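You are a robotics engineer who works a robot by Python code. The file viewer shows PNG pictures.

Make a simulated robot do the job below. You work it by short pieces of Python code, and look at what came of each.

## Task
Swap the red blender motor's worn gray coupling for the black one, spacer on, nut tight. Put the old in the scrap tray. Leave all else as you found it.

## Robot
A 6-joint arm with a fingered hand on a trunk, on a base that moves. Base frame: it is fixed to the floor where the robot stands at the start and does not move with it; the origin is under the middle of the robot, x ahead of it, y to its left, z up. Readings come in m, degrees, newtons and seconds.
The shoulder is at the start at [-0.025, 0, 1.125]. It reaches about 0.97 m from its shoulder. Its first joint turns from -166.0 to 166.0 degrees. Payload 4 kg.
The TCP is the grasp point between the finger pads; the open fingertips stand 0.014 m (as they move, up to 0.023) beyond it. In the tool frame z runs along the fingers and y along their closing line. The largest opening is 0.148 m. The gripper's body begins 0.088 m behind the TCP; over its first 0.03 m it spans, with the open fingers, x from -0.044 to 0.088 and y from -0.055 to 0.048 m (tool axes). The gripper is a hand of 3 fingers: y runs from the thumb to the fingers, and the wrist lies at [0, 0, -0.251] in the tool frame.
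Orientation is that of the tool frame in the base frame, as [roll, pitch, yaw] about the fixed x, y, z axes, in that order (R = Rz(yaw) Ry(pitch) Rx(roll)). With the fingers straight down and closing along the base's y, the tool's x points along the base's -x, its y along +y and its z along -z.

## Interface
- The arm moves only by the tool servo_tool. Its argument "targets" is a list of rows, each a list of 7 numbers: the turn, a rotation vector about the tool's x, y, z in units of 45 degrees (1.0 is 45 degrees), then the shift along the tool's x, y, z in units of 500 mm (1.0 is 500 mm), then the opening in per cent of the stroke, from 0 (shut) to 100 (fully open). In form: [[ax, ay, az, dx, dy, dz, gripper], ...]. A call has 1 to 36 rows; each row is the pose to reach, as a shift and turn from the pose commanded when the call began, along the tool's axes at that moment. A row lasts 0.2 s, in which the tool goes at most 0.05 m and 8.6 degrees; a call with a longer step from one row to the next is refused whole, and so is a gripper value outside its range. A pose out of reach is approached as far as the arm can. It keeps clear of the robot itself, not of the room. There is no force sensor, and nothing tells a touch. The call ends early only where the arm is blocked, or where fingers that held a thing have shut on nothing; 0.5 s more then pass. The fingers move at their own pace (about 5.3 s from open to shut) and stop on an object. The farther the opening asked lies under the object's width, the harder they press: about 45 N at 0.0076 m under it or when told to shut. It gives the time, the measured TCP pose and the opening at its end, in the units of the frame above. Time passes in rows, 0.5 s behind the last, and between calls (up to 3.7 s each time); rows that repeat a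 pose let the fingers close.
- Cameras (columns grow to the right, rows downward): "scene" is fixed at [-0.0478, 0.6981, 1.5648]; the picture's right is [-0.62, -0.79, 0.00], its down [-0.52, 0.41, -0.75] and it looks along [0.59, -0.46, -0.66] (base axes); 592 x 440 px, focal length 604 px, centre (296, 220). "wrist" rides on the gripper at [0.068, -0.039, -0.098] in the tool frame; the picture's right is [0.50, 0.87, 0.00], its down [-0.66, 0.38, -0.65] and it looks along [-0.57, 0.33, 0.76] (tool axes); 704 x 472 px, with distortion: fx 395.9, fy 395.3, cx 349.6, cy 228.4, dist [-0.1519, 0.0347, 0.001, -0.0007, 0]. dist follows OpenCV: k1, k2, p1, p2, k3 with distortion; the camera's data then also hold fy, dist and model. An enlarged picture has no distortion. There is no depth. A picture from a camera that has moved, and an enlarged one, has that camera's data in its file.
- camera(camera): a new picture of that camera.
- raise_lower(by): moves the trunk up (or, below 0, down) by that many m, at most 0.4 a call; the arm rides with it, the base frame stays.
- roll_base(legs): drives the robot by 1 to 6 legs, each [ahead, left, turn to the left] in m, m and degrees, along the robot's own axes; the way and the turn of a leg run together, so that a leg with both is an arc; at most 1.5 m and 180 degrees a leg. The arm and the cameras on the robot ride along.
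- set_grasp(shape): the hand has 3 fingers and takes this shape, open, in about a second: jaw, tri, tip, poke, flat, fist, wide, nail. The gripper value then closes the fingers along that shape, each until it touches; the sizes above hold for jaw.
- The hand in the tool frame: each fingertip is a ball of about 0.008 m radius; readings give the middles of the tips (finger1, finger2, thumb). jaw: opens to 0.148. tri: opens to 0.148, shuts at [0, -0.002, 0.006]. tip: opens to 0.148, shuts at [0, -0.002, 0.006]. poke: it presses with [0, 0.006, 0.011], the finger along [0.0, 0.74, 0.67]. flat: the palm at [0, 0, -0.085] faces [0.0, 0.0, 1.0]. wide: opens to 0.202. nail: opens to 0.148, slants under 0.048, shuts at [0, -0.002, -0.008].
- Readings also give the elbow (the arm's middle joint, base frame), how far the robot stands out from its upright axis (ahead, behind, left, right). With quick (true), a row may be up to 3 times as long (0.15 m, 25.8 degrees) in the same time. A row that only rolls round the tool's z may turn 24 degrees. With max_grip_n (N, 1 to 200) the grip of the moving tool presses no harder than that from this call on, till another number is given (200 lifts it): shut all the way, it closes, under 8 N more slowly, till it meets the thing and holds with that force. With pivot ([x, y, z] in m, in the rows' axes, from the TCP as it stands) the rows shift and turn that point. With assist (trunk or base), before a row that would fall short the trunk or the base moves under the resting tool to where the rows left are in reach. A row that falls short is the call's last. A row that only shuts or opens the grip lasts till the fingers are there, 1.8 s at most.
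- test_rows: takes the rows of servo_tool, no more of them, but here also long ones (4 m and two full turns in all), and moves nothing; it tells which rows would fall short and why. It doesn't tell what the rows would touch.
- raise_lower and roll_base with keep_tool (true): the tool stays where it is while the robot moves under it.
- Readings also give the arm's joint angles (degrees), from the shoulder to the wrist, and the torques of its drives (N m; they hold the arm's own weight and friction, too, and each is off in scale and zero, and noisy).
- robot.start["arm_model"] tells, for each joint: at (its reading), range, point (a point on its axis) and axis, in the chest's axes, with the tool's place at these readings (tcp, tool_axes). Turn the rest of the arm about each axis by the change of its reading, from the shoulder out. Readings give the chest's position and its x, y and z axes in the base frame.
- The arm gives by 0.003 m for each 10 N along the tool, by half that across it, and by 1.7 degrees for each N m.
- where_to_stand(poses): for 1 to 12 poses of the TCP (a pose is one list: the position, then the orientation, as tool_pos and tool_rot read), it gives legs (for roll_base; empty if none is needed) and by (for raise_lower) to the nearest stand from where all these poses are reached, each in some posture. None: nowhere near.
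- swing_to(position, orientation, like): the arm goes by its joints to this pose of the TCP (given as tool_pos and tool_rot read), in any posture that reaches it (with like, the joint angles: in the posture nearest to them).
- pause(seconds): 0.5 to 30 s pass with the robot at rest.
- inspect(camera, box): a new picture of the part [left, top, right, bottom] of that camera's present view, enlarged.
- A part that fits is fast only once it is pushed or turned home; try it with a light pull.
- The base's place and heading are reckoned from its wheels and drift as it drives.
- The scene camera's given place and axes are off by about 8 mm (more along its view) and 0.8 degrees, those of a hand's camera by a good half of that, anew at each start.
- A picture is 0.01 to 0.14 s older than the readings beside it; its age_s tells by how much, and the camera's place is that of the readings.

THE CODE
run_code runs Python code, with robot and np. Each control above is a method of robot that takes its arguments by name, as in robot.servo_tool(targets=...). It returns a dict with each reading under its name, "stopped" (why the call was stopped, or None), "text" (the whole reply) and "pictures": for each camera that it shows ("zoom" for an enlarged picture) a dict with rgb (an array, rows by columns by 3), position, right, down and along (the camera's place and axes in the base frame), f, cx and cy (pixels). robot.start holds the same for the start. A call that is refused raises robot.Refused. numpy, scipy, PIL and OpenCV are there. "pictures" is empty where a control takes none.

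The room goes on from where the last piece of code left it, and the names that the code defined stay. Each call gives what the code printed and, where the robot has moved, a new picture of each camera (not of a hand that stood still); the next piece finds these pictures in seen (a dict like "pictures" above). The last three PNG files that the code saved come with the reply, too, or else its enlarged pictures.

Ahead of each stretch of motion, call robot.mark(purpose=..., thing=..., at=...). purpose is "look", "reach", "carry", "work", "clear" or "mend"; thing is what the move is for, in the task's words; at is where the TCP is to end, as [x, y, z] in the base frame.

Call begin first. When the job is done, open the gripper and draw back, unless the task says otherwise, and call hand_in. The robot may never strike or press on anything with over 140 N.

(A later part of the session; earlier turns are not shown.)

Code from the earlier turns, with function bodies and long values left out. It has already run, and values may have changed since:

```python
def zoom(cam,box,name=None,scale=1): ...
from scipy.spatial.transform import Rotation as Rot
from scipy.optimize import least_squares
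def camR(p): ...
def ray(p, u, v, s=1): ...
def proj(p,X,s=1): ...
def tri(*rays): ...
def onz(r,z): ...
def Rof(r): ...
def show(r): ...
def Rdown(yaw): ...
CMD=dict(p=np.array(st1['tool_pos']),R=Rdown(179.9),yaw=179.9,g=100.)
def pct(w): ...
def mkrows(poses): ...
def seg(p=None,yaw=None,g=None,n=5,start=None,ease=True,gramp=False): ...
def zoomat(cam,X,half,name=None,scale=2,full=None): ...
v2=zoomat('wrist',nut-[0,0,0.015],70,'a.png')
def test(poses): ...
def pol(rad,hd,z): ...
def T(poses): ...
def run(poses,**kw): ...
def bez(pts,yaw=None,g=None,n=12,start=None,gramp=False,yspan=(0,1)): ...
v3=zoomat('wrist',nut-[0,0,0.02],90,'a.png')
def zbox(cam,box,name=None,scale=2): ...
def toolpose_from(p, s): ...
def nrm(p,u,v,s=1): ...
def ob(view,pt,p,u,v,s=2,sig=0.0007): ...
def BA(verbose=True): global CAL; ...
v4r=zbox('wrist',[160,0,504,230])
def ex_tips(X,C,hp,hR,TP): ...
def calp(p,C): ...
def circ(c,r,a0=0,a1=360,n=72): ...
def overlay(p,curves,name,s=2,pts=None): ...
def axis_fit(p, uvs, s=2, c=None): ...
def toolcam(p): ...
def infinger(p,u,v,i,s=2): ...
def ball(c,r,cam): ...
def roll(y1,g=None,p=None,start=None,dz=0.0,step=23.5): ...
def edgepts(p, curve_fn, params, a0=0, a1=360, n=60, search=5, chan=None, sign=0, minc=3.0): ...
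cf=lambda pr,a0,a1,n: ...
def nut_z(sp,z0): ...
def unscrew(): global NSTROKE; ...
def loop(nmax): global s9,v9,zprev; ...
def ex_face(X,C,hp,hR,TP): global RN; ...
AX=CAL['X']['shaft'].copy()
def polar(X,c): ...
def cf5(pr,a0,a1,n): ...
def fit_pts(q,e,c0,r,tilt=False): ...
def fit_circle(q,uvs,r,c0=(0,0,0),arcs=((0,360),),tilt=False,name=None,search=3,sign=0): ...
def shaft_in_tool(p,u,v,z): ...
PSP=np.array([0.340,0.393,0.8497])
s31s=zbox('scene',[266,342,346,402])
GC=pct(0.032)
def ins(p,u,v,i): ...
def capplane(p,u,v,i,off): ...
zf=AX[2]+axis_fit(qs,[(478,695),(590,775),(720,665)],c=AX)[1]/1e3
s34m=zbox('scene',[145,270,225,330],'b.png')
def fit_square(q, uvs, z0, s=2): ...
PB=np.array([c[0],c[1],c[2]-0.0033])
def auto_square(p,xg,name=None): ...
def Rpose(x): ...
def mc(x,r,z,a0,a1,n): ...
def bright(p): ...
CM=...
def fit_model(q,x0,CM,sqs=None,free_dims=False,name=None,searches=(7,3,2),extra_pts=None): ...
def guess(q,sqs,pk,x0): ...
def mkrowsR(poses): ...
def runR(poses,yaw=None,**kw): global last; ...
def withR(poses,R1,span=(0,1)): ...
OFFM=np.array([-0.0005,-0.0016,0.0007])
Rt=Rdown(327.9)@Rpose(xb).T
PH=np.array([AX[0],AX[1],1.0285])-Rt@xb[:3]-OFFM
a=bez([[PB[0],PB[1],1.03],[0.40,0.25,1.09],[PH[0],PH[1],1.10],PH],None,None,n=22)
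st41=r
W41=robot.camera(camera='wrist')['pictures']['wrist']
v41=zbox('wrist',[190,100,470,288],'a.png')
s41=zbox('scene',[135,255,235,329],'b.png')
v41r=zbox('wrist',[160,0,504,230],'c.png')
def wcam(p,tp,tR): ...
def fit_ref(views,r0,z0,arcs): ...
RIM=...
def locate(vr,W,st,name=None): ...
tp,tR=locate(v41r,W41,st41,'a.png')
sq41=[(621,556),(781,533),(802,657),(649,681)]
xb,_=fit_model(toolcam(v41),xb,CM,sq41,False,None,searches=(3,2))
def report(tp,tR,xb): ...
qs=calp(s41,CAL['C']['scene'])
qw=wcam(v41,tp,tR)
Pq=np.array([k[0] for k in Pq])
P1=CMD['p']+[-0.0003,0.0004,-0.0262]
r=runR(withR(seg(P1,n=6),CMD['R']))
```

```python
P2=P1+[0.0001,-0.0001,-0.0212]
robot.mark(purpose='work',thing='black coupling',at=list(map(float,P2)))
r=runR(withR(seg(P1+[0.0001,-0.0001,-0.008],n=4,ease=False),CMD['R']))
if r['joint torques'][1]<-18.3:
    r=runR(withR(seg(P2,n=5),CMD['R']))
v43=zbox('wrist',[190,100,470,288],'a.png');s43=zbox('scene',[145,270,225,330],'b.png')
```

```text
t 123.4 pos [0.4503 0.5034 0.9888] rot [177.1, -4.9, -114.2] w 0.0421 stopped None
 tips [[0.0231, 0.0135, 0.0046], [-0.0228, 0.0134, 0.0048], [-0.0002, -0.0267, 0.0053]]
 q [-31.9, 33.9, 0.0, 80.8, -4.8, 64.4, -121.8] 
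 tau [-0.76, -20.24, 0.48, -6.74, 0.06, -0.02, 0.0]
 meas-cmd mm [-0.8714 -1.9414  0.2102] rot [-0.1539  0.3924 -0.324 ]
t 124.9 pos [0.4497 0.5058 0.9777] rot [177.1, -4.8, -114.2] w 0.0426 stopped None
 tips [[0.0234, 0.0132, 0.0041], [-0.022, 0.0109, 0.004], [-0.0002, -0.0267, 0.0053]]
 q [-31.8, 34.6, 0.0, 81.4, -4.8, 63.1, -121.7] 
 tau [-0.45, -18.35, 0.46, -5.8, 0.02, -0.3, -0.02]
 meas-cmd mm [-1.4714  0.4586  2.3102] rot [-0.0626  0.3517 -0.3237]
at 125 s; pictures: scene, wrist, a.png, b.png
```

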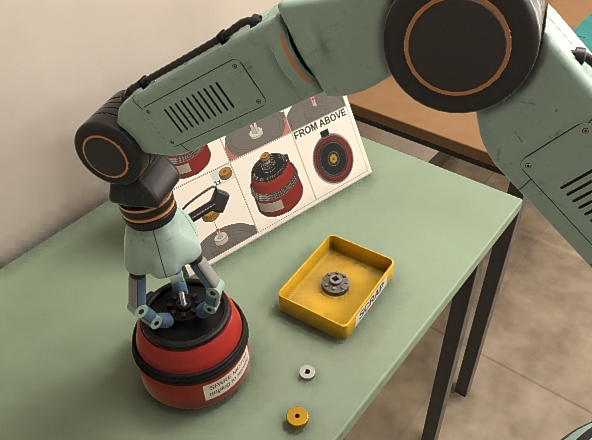

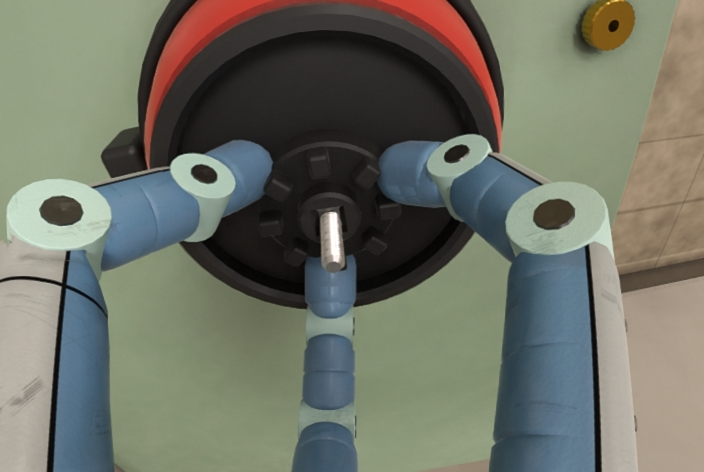

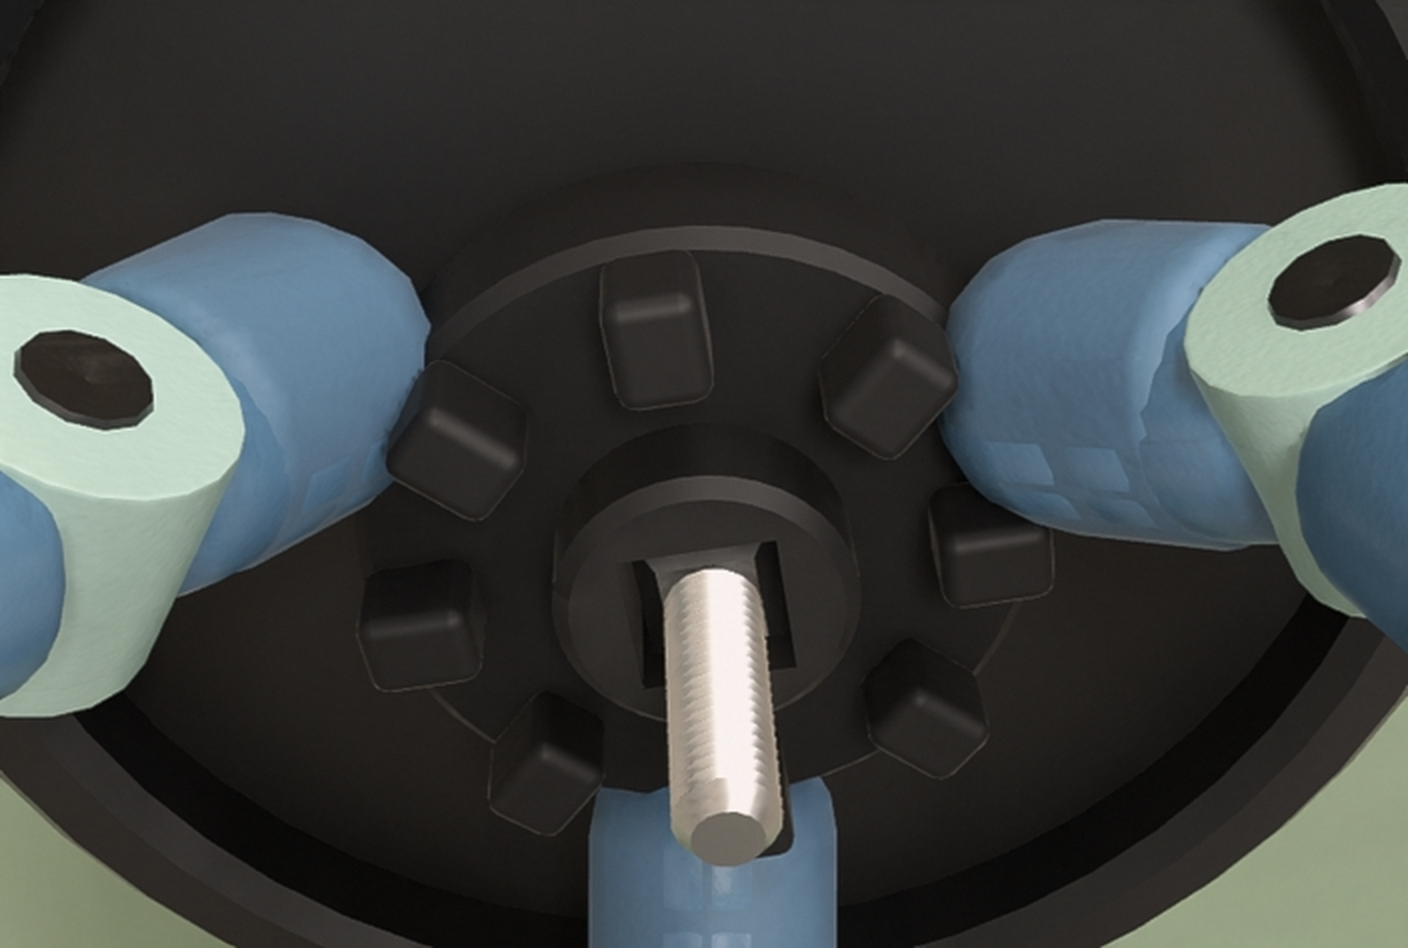

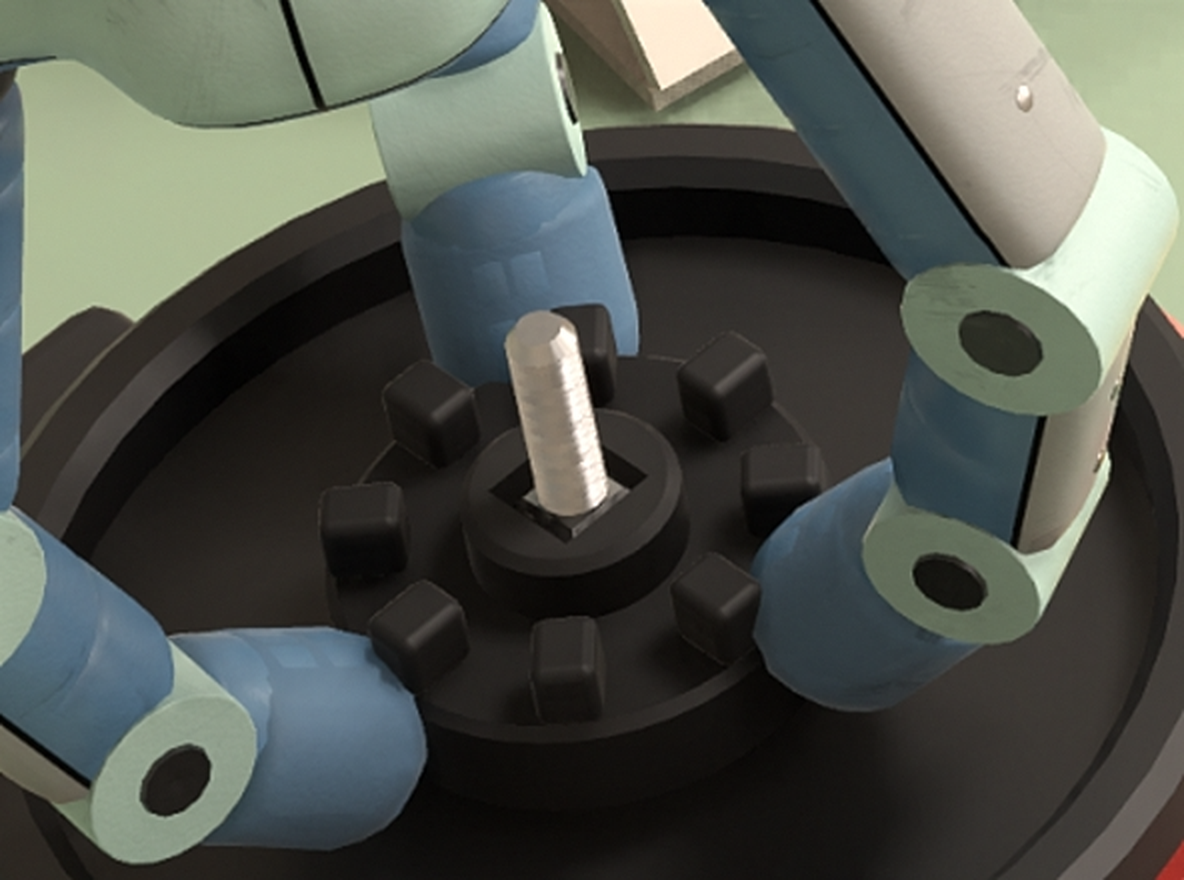

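```python
g=pct(0.054);Rt=CMD['R']
PU=np.array([0.4505,0.504,1.035])
robot.mark(purpose='clear',thing='black coupling',at=list(map(float,PU)))
a=[(P2+[0,0,0.001],Rt,GC),(P2+[0,0,0.001],Rt,g)]
b=[(P2+[0,0,d],0,g) for d in (0.006,0.016,0.029,0.042,0.053)]+[(PU,0,g)]
r=runR(a+withR(b,Rdown(245),(0.33,1)),max_grip_n=12)
CMD['yaw']=245;CMD['R']=Rdown(245)
v44=zbox('wrist',[220,50,440,198],'a.png');s44=zbox('scene',[145,270,225,330],'b.png');s44s=zbox('scene',[266,342,346,402],'c.png')
print(np.abs(s44s['rgb'].astype(float)-s31s['rgb']).mean())
```

```text
t 127.5 pos [0.4495 0.5018 1.0358] rot [180.0, 0.0, -115.1] w 0.0533 stopped None
 tips [[0.0305, 0.0178, 0.0062], [-0.0299, 0.0168, 0.0066], [-0.0006, -0.0349, 0.0057]]
 q [-32.1, 27.1, 0.0, 84.4, -4.5, 62.1, -120.9] 
 tau [-0.42, -18.61, 0.65, -7.0, 0.15, -0.08, -0.06]
 meas-cmd mm [-1.  -2.2  0.8] rot [-0.   0.  -0.1]
0.8749411343161343
at 127 s; pictures: scene, wrist, a.png, b.png, c.png
```

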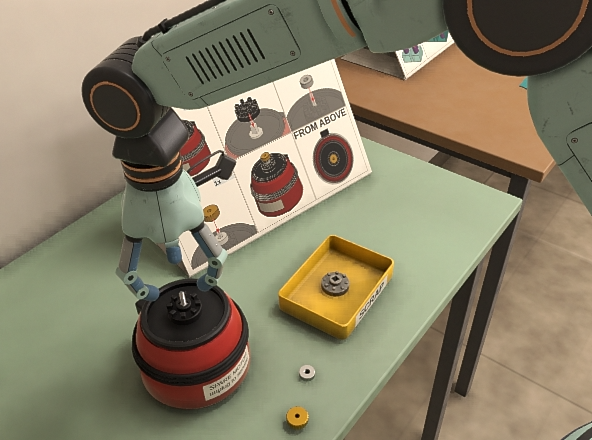

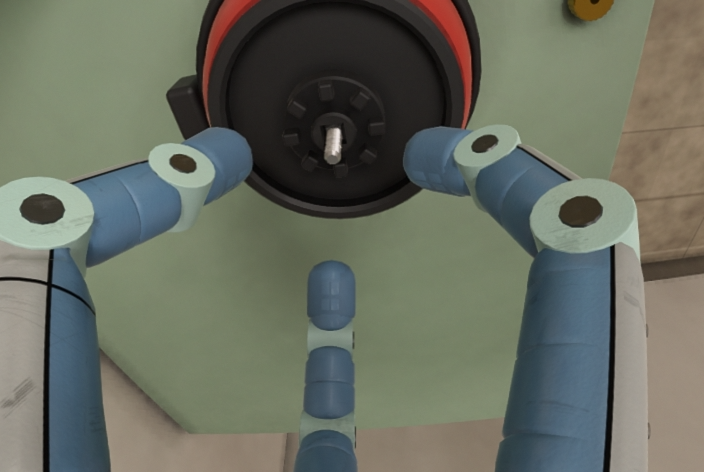

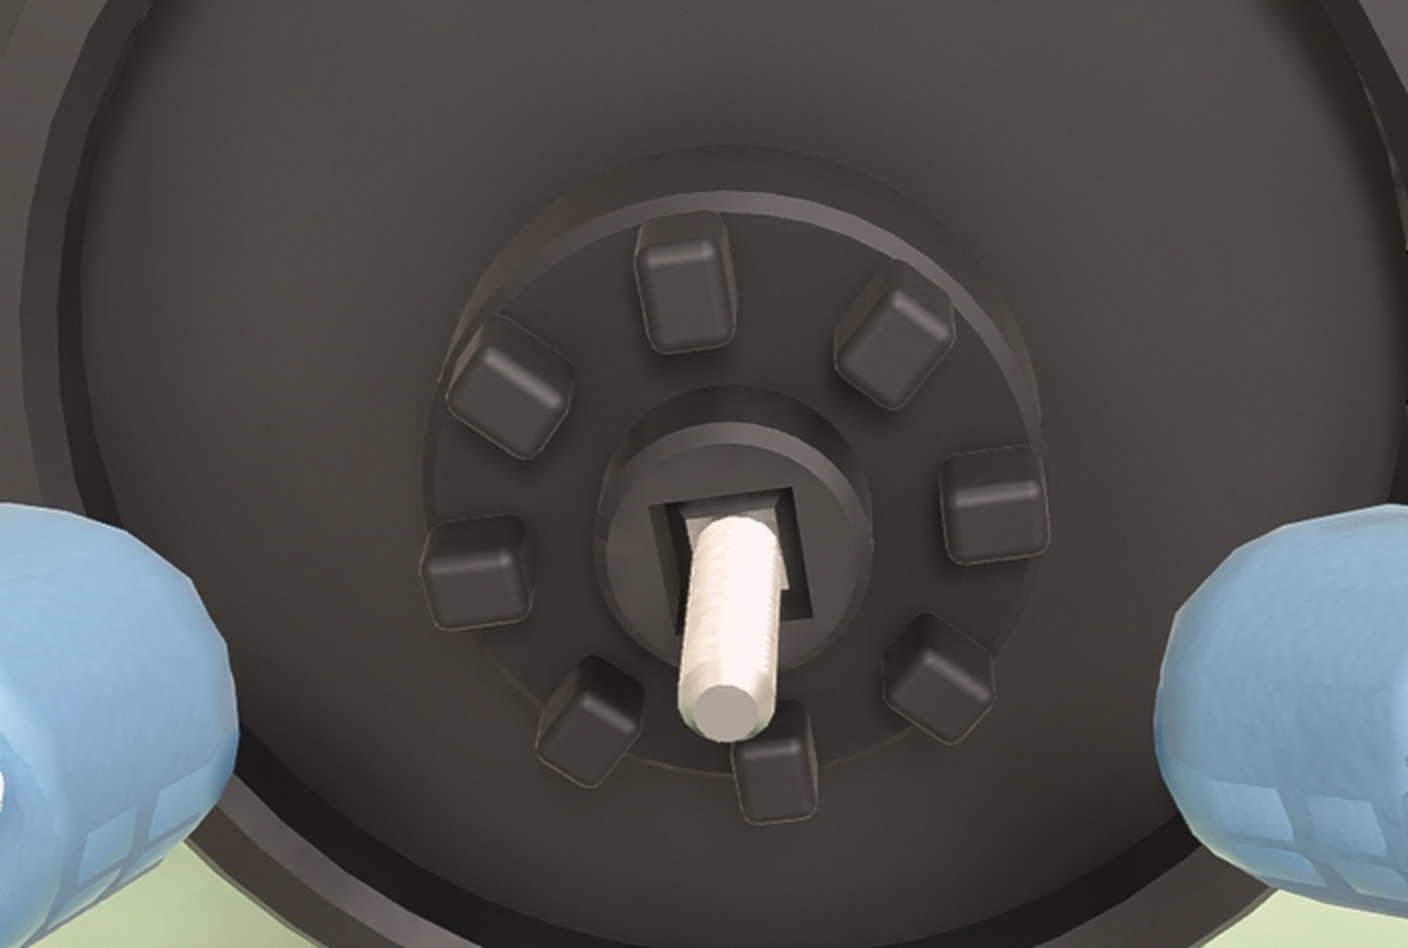

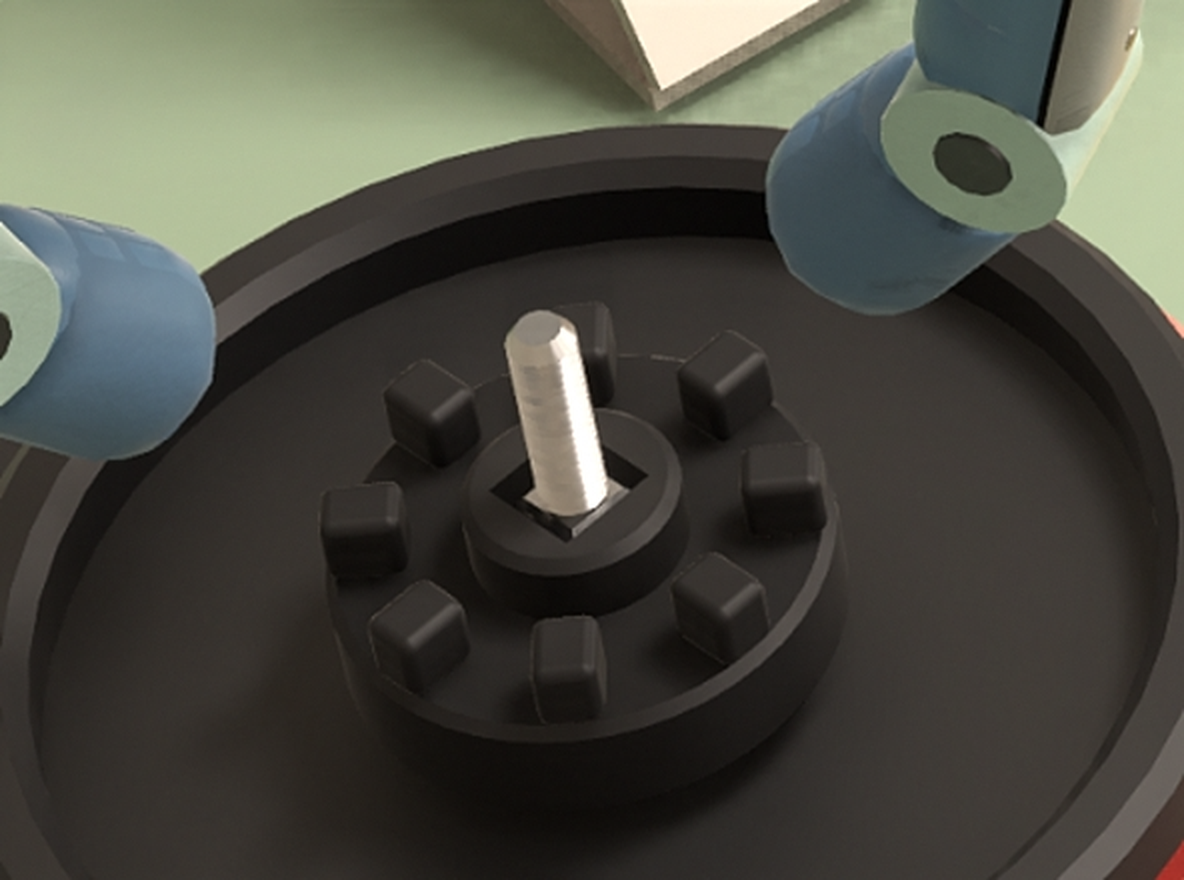

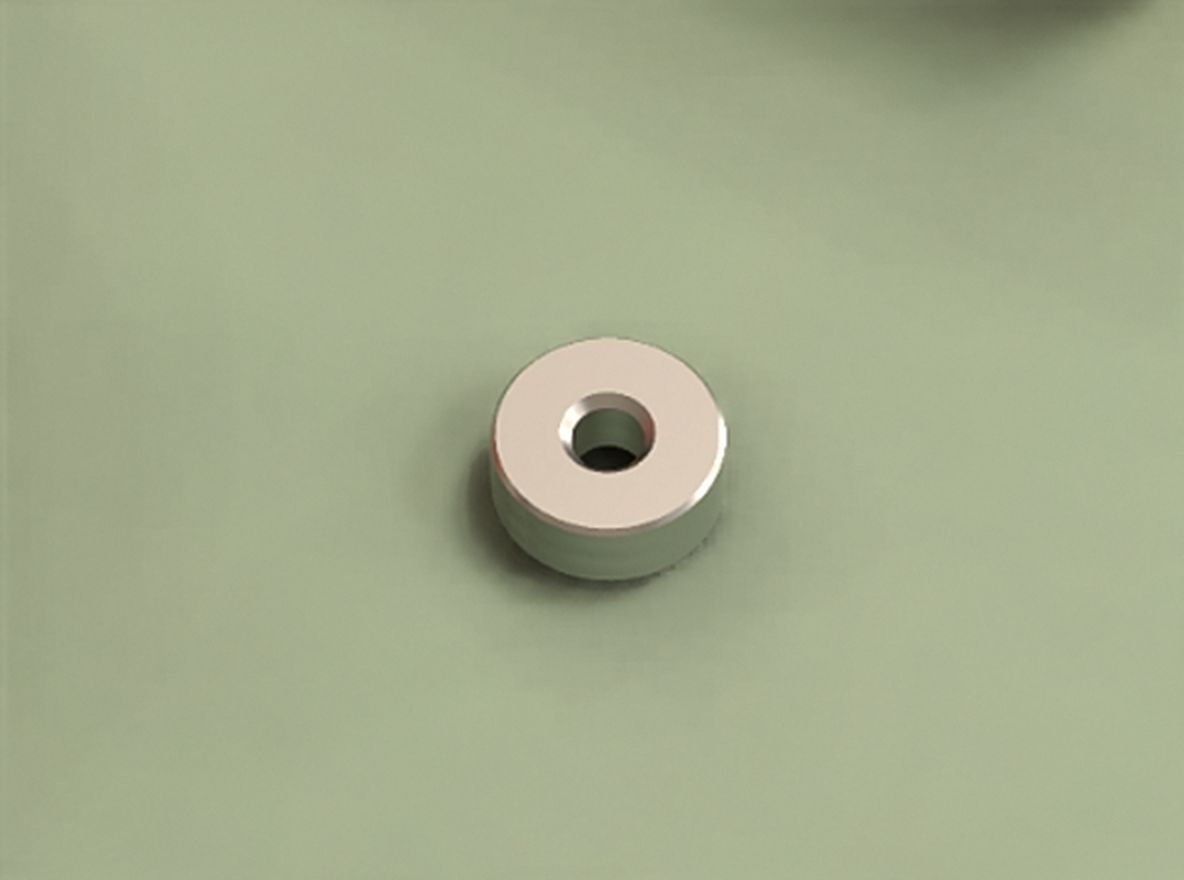

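```python
robot.mark(purpose='reach',thing='spacer',at=list(map(float,PSP)))
r=robot.set_grasp(shape='nail');CMD['g']=100.
g=pct(0.029)
a=bez([[0.39,0.445,1.045],[0.335,0.39,1.05],[0.338,0.392,0.97],PSP+[0,0,0.02]],245,g,n=16)
r=run(a,max_grip_n=20)
v45=zbox('wrist',[200,100,460,274],'a.png');s45=zbox('scene',[255,335,365,417],'b.png')
```

```text
t 132.1 pos [0.3394 0.3896 0.8705] rot [180.0, 0.0, -115.1] w 0.0292 stopped None
 tips [[0.0189, 0.0107, -0.0078], [-0.0191, 0.0112, -0.0077], [-0.0011, -0.0222, -0.0082]]
 q [-25.2, 25.5, 0.0, 123.1, -7.5, 24.7, -123.0] 
 tau [-0.24, -15.74, 0.63, -4.01, 0.01, -0.08, 0.0]
 meas-cmd mm [-0.6 -3.4  0.8] yaw -0.1
at 132 s; pictures: scene, wrist, a.png, b.png
```

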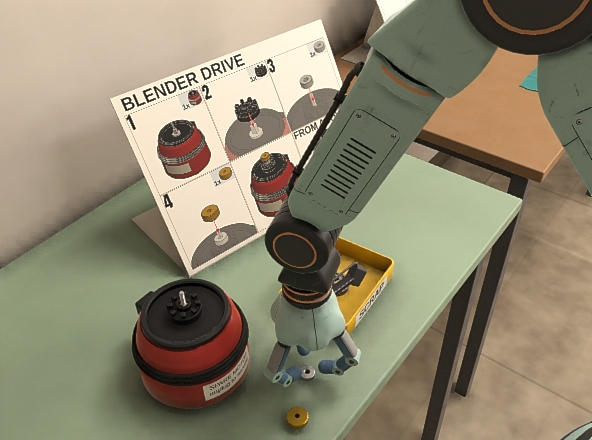

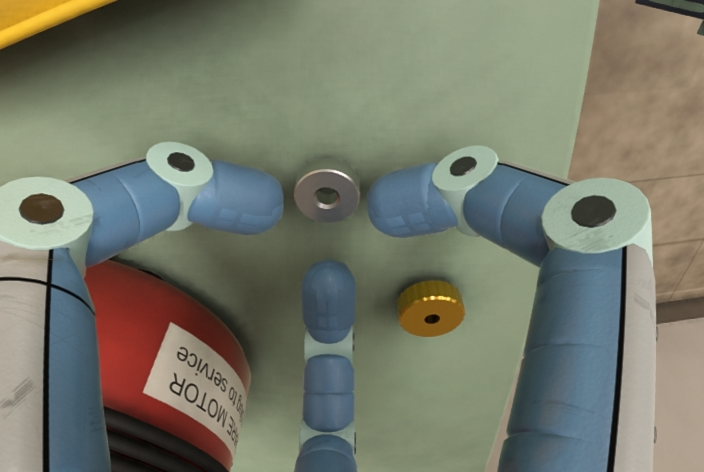

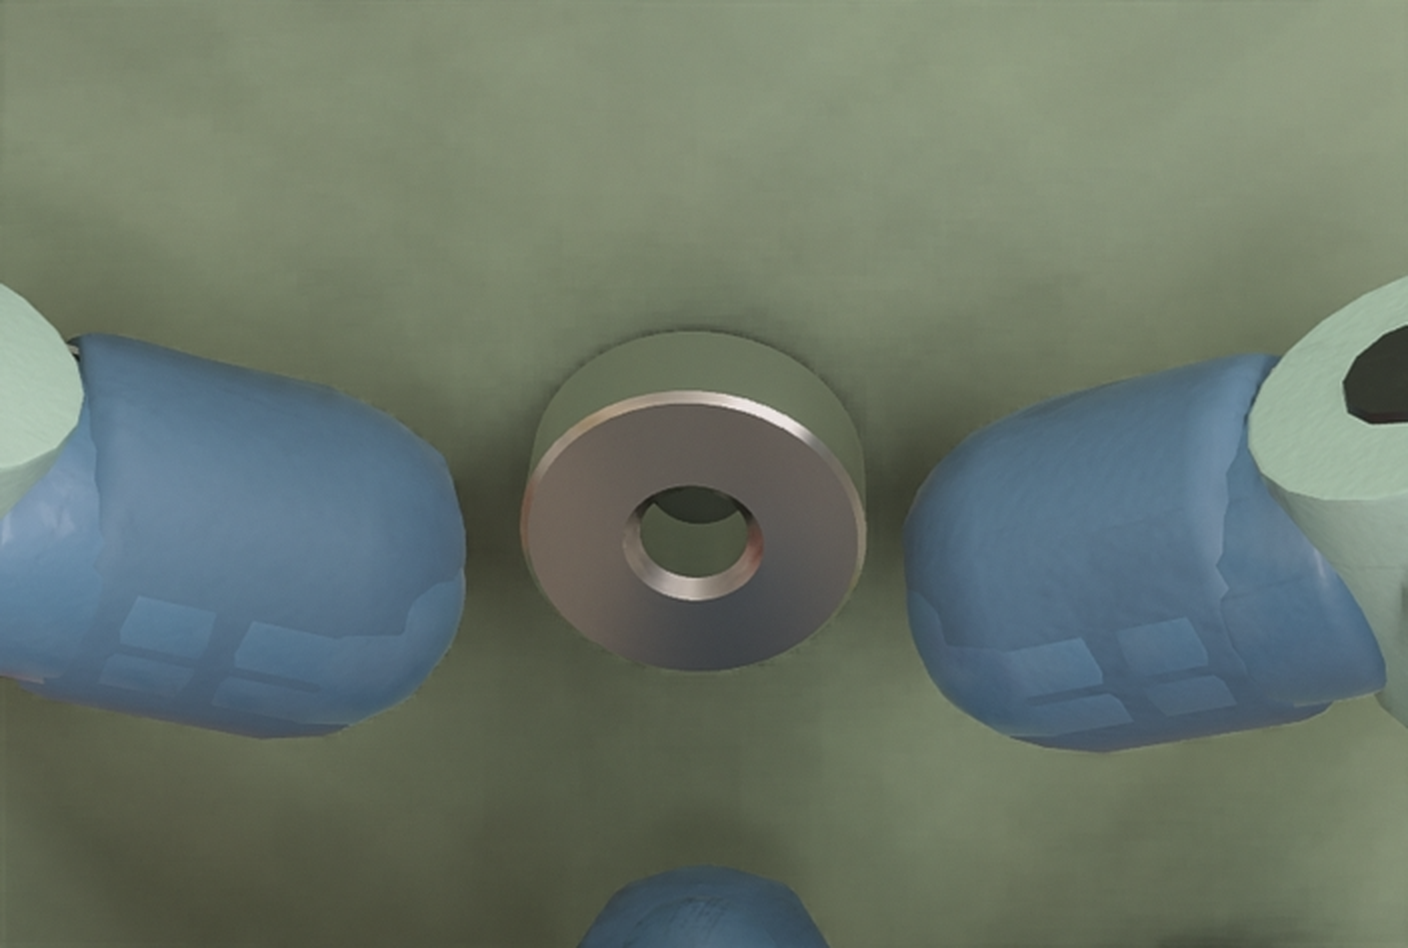

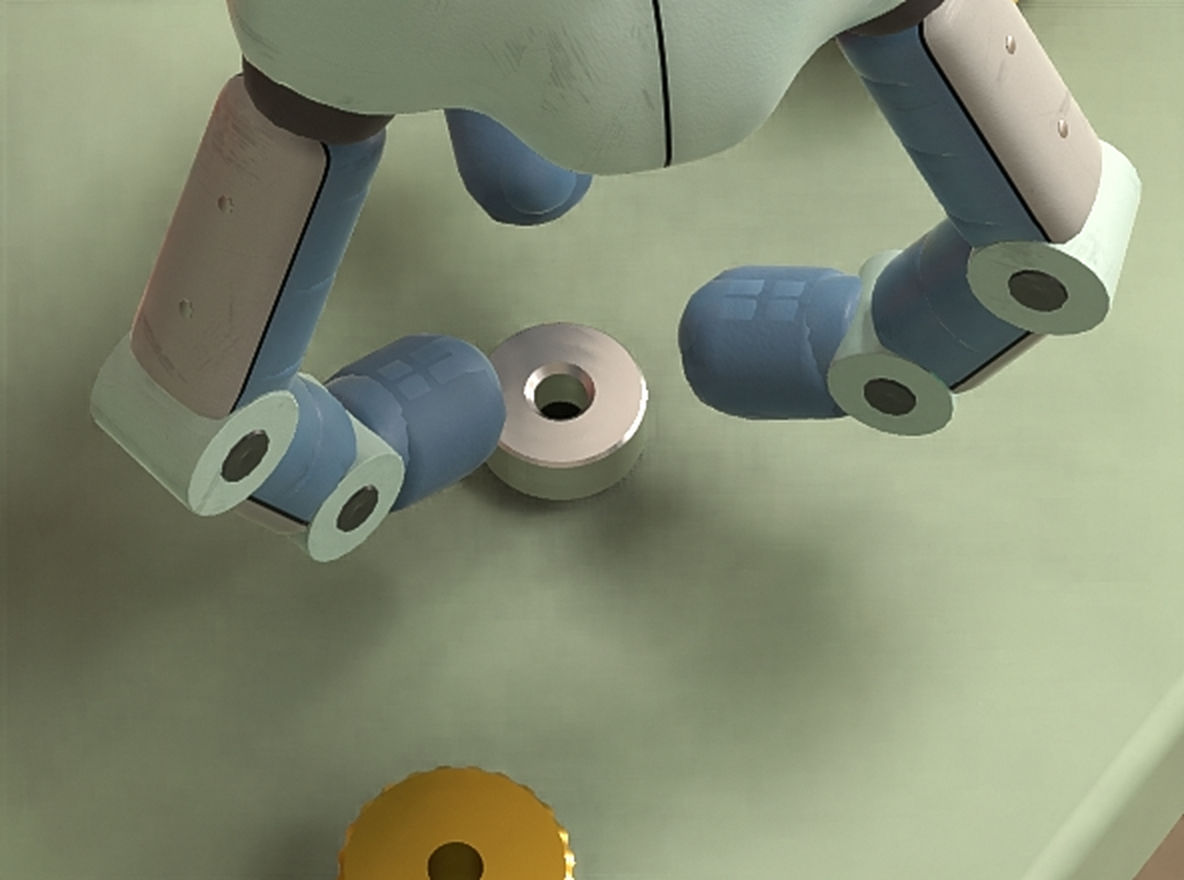

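```python
x=fit_circle(toolcam(v45),[(521,530),(694,391),(866,540)],0.01105,c0=(0,0,0.011),arcs=((-130,70),))
c=CMD['p']+CMD['R']@x[:3];print(c)
PSP2=np.array([c[0],c[1]-0.0005,c[2]-0.0105])
r=run(seg(PSP2,n=4))
v46=zbox('wrist',[200,130,460,304],'a.png')
```

```text
circle [-1.4867 -0.1821 11.0862] tilt [] n 66 medres 0.008044704163504002
[0.3408 0.3943 0.8586]
t 133.2 pos [0.3409 0.3907 0.8494] rot [180.0, 0.0, -115.2] w 0.0291 stopped None
 tips [[0.0189, 0.0107, -0.0078], [-0.0191, 0.0112, -0.0077], [-0.0011, -0.0222, -0.0082]]
 q [-25.1, 28.6, 0.0, 122.7, -8.4, 22.1, -122.2] 
 tau [-0.29, -14.87, 0.41, -3.74, 0.0, -0.22, -0.01]
 meas-cmd mm [ 0.1067 -3.0704  1.2862] yaw -0.2
at 133 s; pictures: scene, wrist, a.png
```

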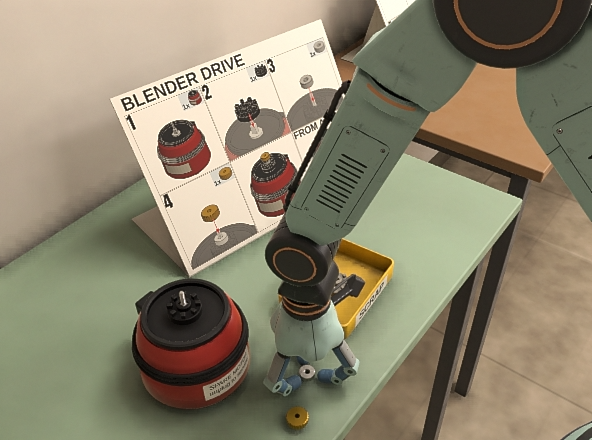

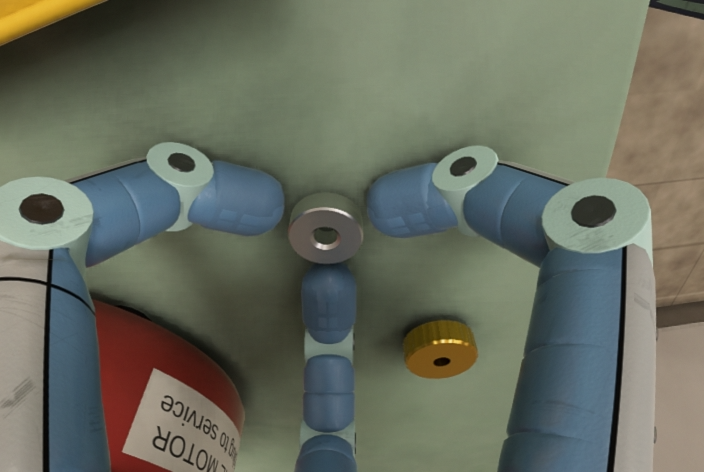

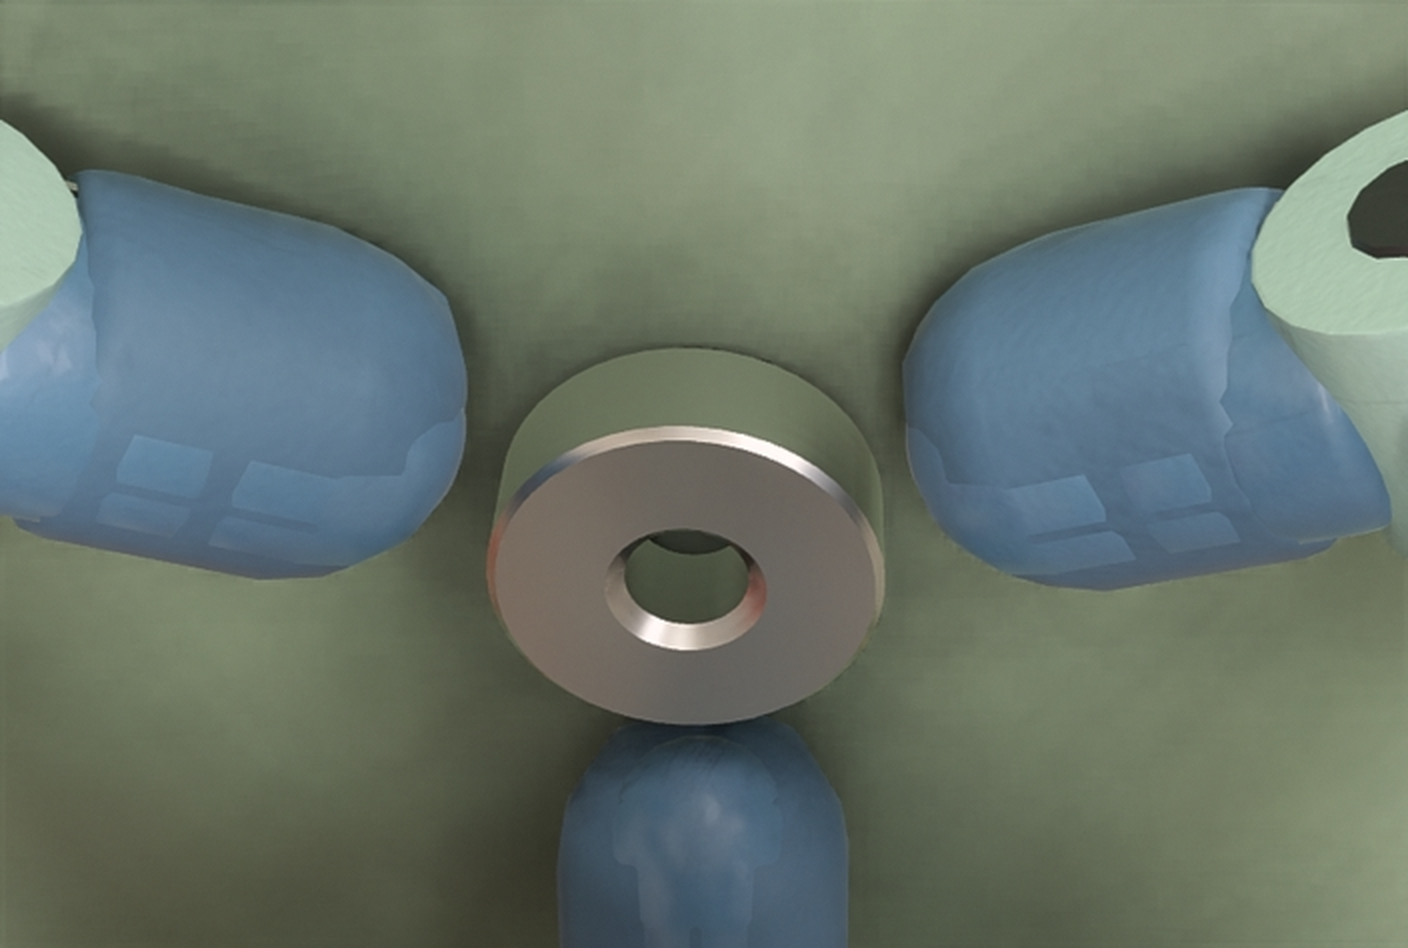

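```python
xs0=fit_circle(toolcam(v46),[(486,570),(687,426),(886,575)],0.01105,c0=(0,0,-0.01),arcs=((-130,70),))
r=run([(PSP2,245,0)],max_grip_n=5)
tips=np.array(r['fingertips']);rr=np.hypot(tips[:,0],tips[:,1]);print(rr)
if rr.max()-rr.min()<0.003 and rr.min()>0.014:
    robot.mark(purpose='carry',thing='spacer',at=list(map(float,PSP2+[0,0,0.016])))
    r=run([(PSP2+[0,0,d],245,0) for d in (0.003,0.009,0.016)])
v47=zbox('wrist',[200,130,460,304],'a.png');s47=zbox('scene',[255,335,365,417],'b.png')
```

```text
circle [-0.4627 -0.0025 -9.9079] tilt [] n 66 medres 0.010160791540015333
t 134.2 pos [0.3394 0.3906 0.8481] rot [180.0, 0.0, -115.1] w 0.0207 stopped None
 tips [[0.0138, 0.0081, -0.0089], [-0.0152, 0.0083, -0.009], [-0.0005, -0.0162, -0.0085]]
 q [-25.1, 28.7, 0.0, 122.7, -8.5, 21.9, -122.1] 
 tau [-0.22, -15.2, 0.46, -3.87, 0.02, -0.1, -0.01]
 meas-cmd mm [-1.3933 -3.1704 -0.0138] yaw -0.1
[0.016  0.0173 0.0162]
t 135.3 pos [0.3389 0.3914 0.8655] rot [180.0, 0.0, -115.1] w 0.0202 stopped None
 tips [[0.0138, 0.0081, -0.0089], [-0.0152, 0.0083, -0.009], [-0.0005, -0.0162, -0.0085]]
 q [-25.2, 26.4, 0.0, 122.8, -7.8, 24.1, -122.8] 
 tau [-0.18, -15.66, 0.56, -4.4, 0.18, 0.06, -0.09]
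 meas-cmd mm [-1.8933 -2.3704  1.3862] yaw -0.1
at 135 s; pictures: scene, wrist, a.png, b.png
```

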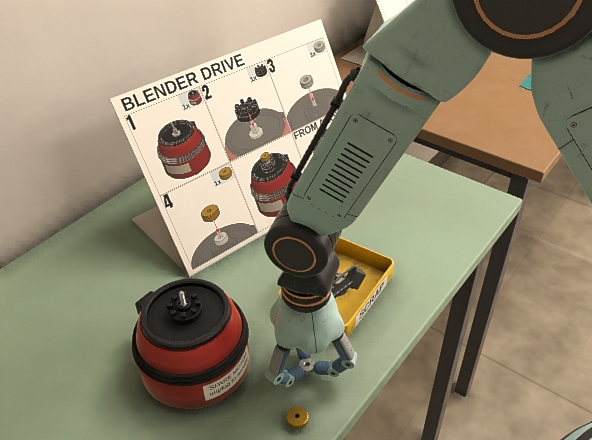

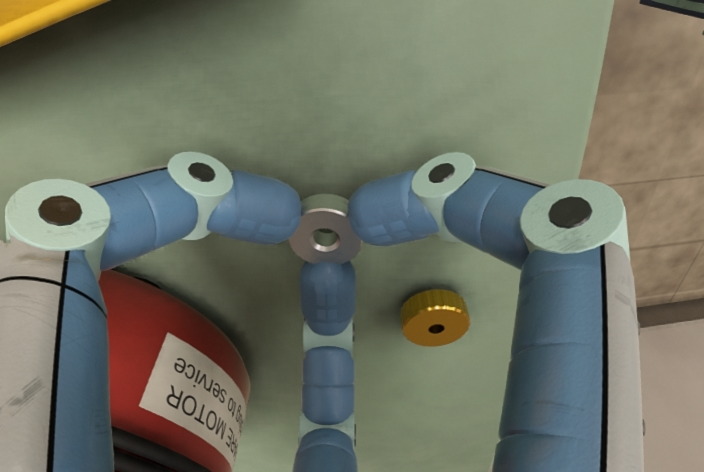

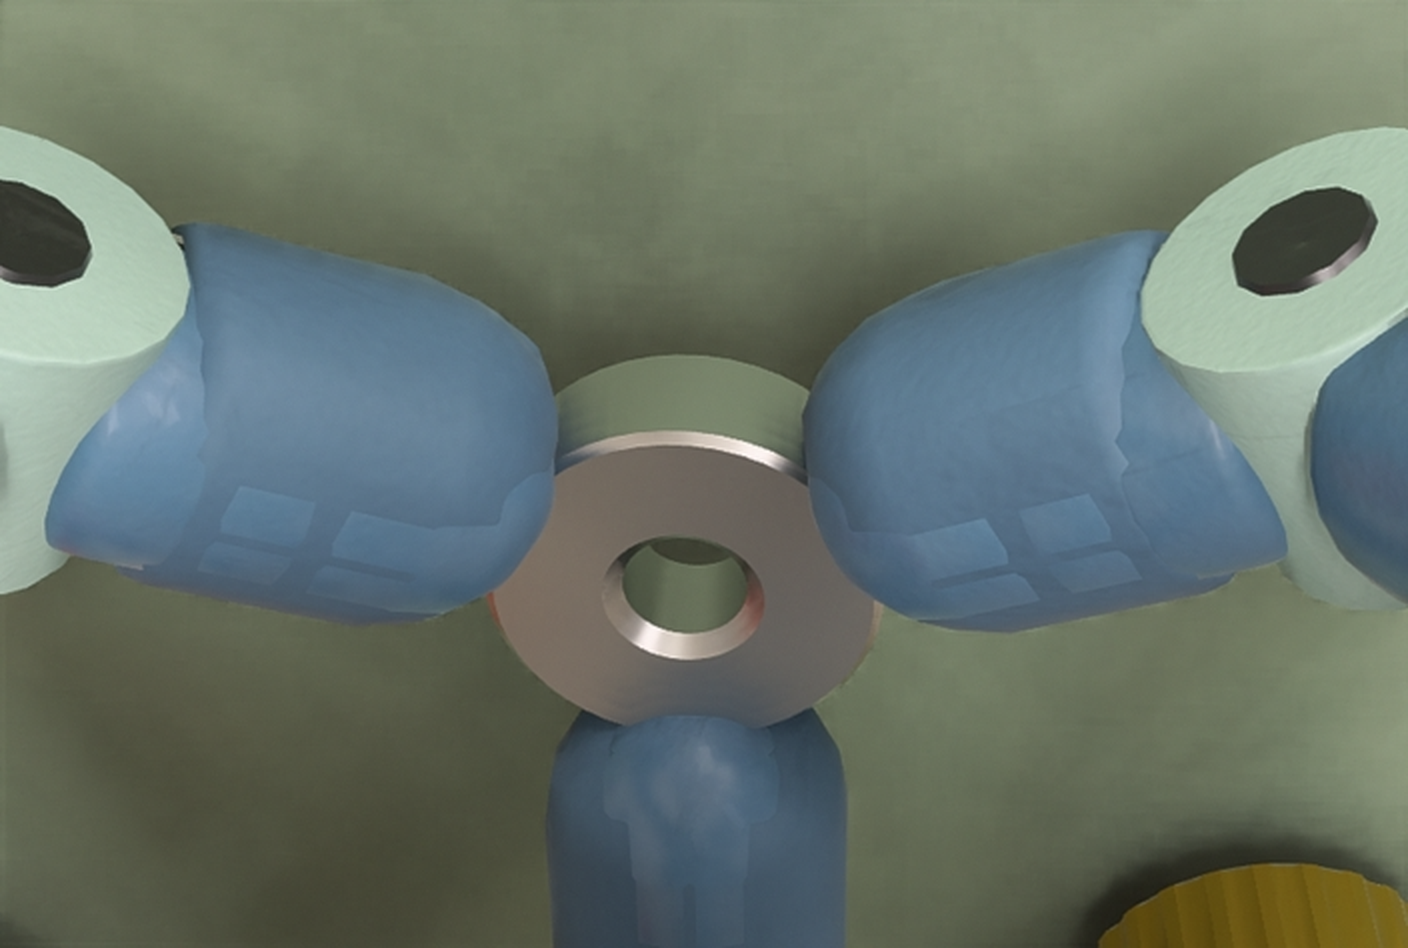

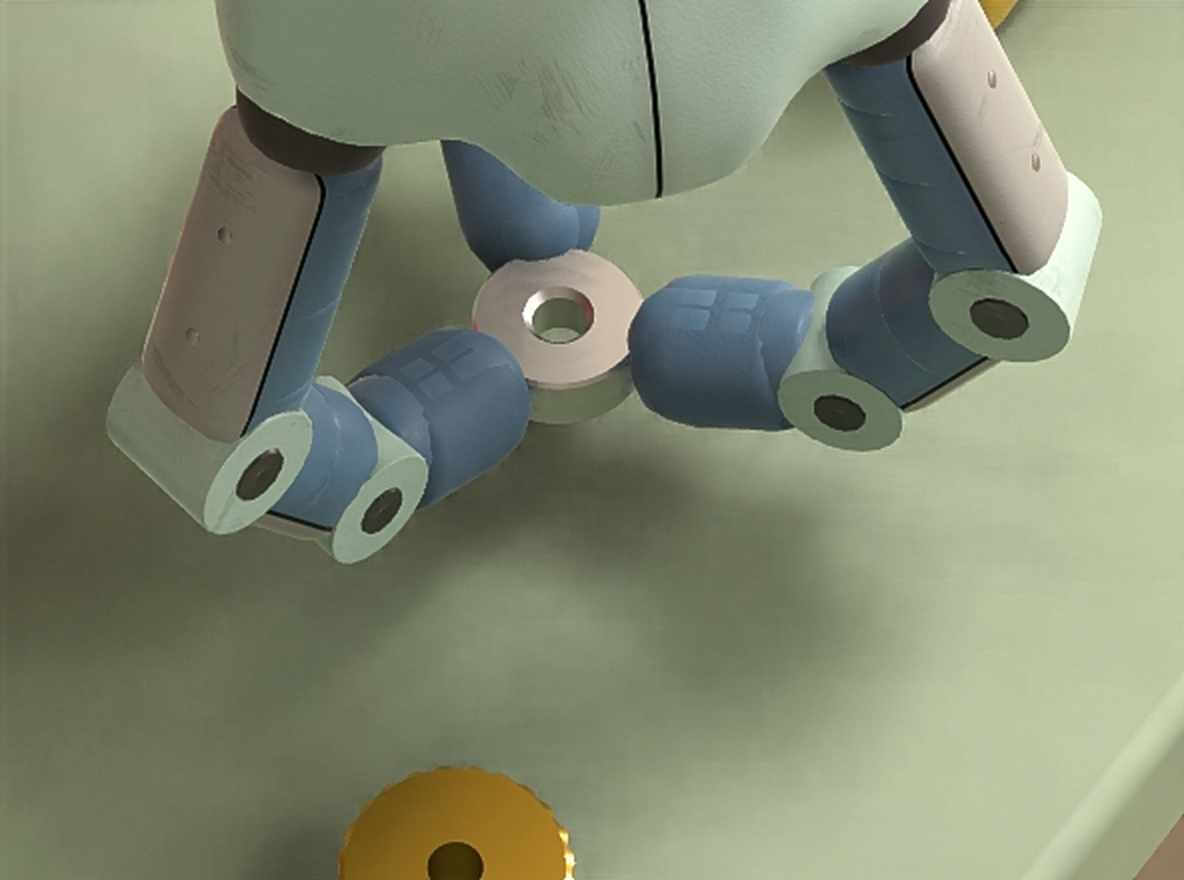

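```python
SM=[[0.01105,0.0075,[(-68,8)]],[0.01105,0.0006,[(-68,8),(80,115),(185,225)]],[0.01045,0.0,[(-68,8)]],[0.00445,0.0,[(0,357)]]]
def cal_dims(q,x,M):
    q=bright(q)
    for m in M:
        for se in (3,2):
            e=np.vstack([edgepts(q,lambda pr,a0,a1,n:mc(x,m[0],m[1],a0,a1,n),None,a0,a1,30,search=se,minc=1) for a0,a1 in m[2]]);rs=[ray(q,u,v) for u,v in e]
            if m[1]==0: m[0]=float(np.median([np.linalg.norm(onz(k,x[2])[:2]-x[:2]) for k in rs]))
            else: m[1]=float(least_squares(lambda z:[np.linalg.norm(onz(k,x[2]+z[0])[:2]-x[:2])-m[0] for k in rs],[m[1]],x_scale=1e-3,loss='cauchy',f_scale=5e-5).x[0])
    print([(round(m[0]*1e3,2),round(m[1]*1e3,2)) for m in M])
xs=np.r_[xs0-[0,0,0.0006],0,0,0];cal_dims(toolcam(v46),xs,SM)
x0=xs.copy();x0[:3]=onz(ray(toolcam(v47),684,598,2),xs[2]-0.0003)
xs1,_=fit_model(toolcam(v47),x0,SM,None,False,'c.png',searches=(3,2,2))
PH=np.array([AX[0],AX[1],AX[2]+0.005+0.0081])-CMD['R']@xs1[:3]-OFFM;print(PH)
robot.mark(purpose='carry',thing='spacer',at=list(map(float,PH)))
a=bez([[0.338,0.392,0.98],[0.335,0.39,1.07],PH+[0,0,0.055],PH],None,None,n=18)
r=run(a,max_grip_n=5)
st48=r;W48=robot.camera(camera='wrist')['pictures']['wrist']
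v48=zbox('wrist',[200,100,460,274],'a.png');s48=zbox('scene',[142,262,222,322],'b.png')
```

```text
[(11.05, 7.62), (11.05, 0.63), (10.56, 0.0), (4.48, 0.0)]
pose [ -0.4432  -0.1312 -11.2315] tilt [-2.4852  0.035 ] ang 0.0 med 0.5156236448826748
[0.4505 0.503  1.0046]
t 139.3 pos [0.4496 0.5    1.0052] rot [180.0, -0.1, -115.1] w 0.019 stopped None
 tips [[0.0138, 0.0081, -0.0089], [-0.0152, 0.0083, -0.009], [-0.0005, -0.0162, -0.0085]]
 q [-31.6, 29.0, 0.0, 86.6, -4.6, 58.1, -121.1] 
 tau [-0.3, -19.28, 0.61, -6.87, 0.08, -0.09, -0.06]
 meas-cmd mm [-0.9359 -2.9935  0.5714] yaw -0.1
at 139 s; pictures: scene, wrist, c.png, a.png, b.png
```

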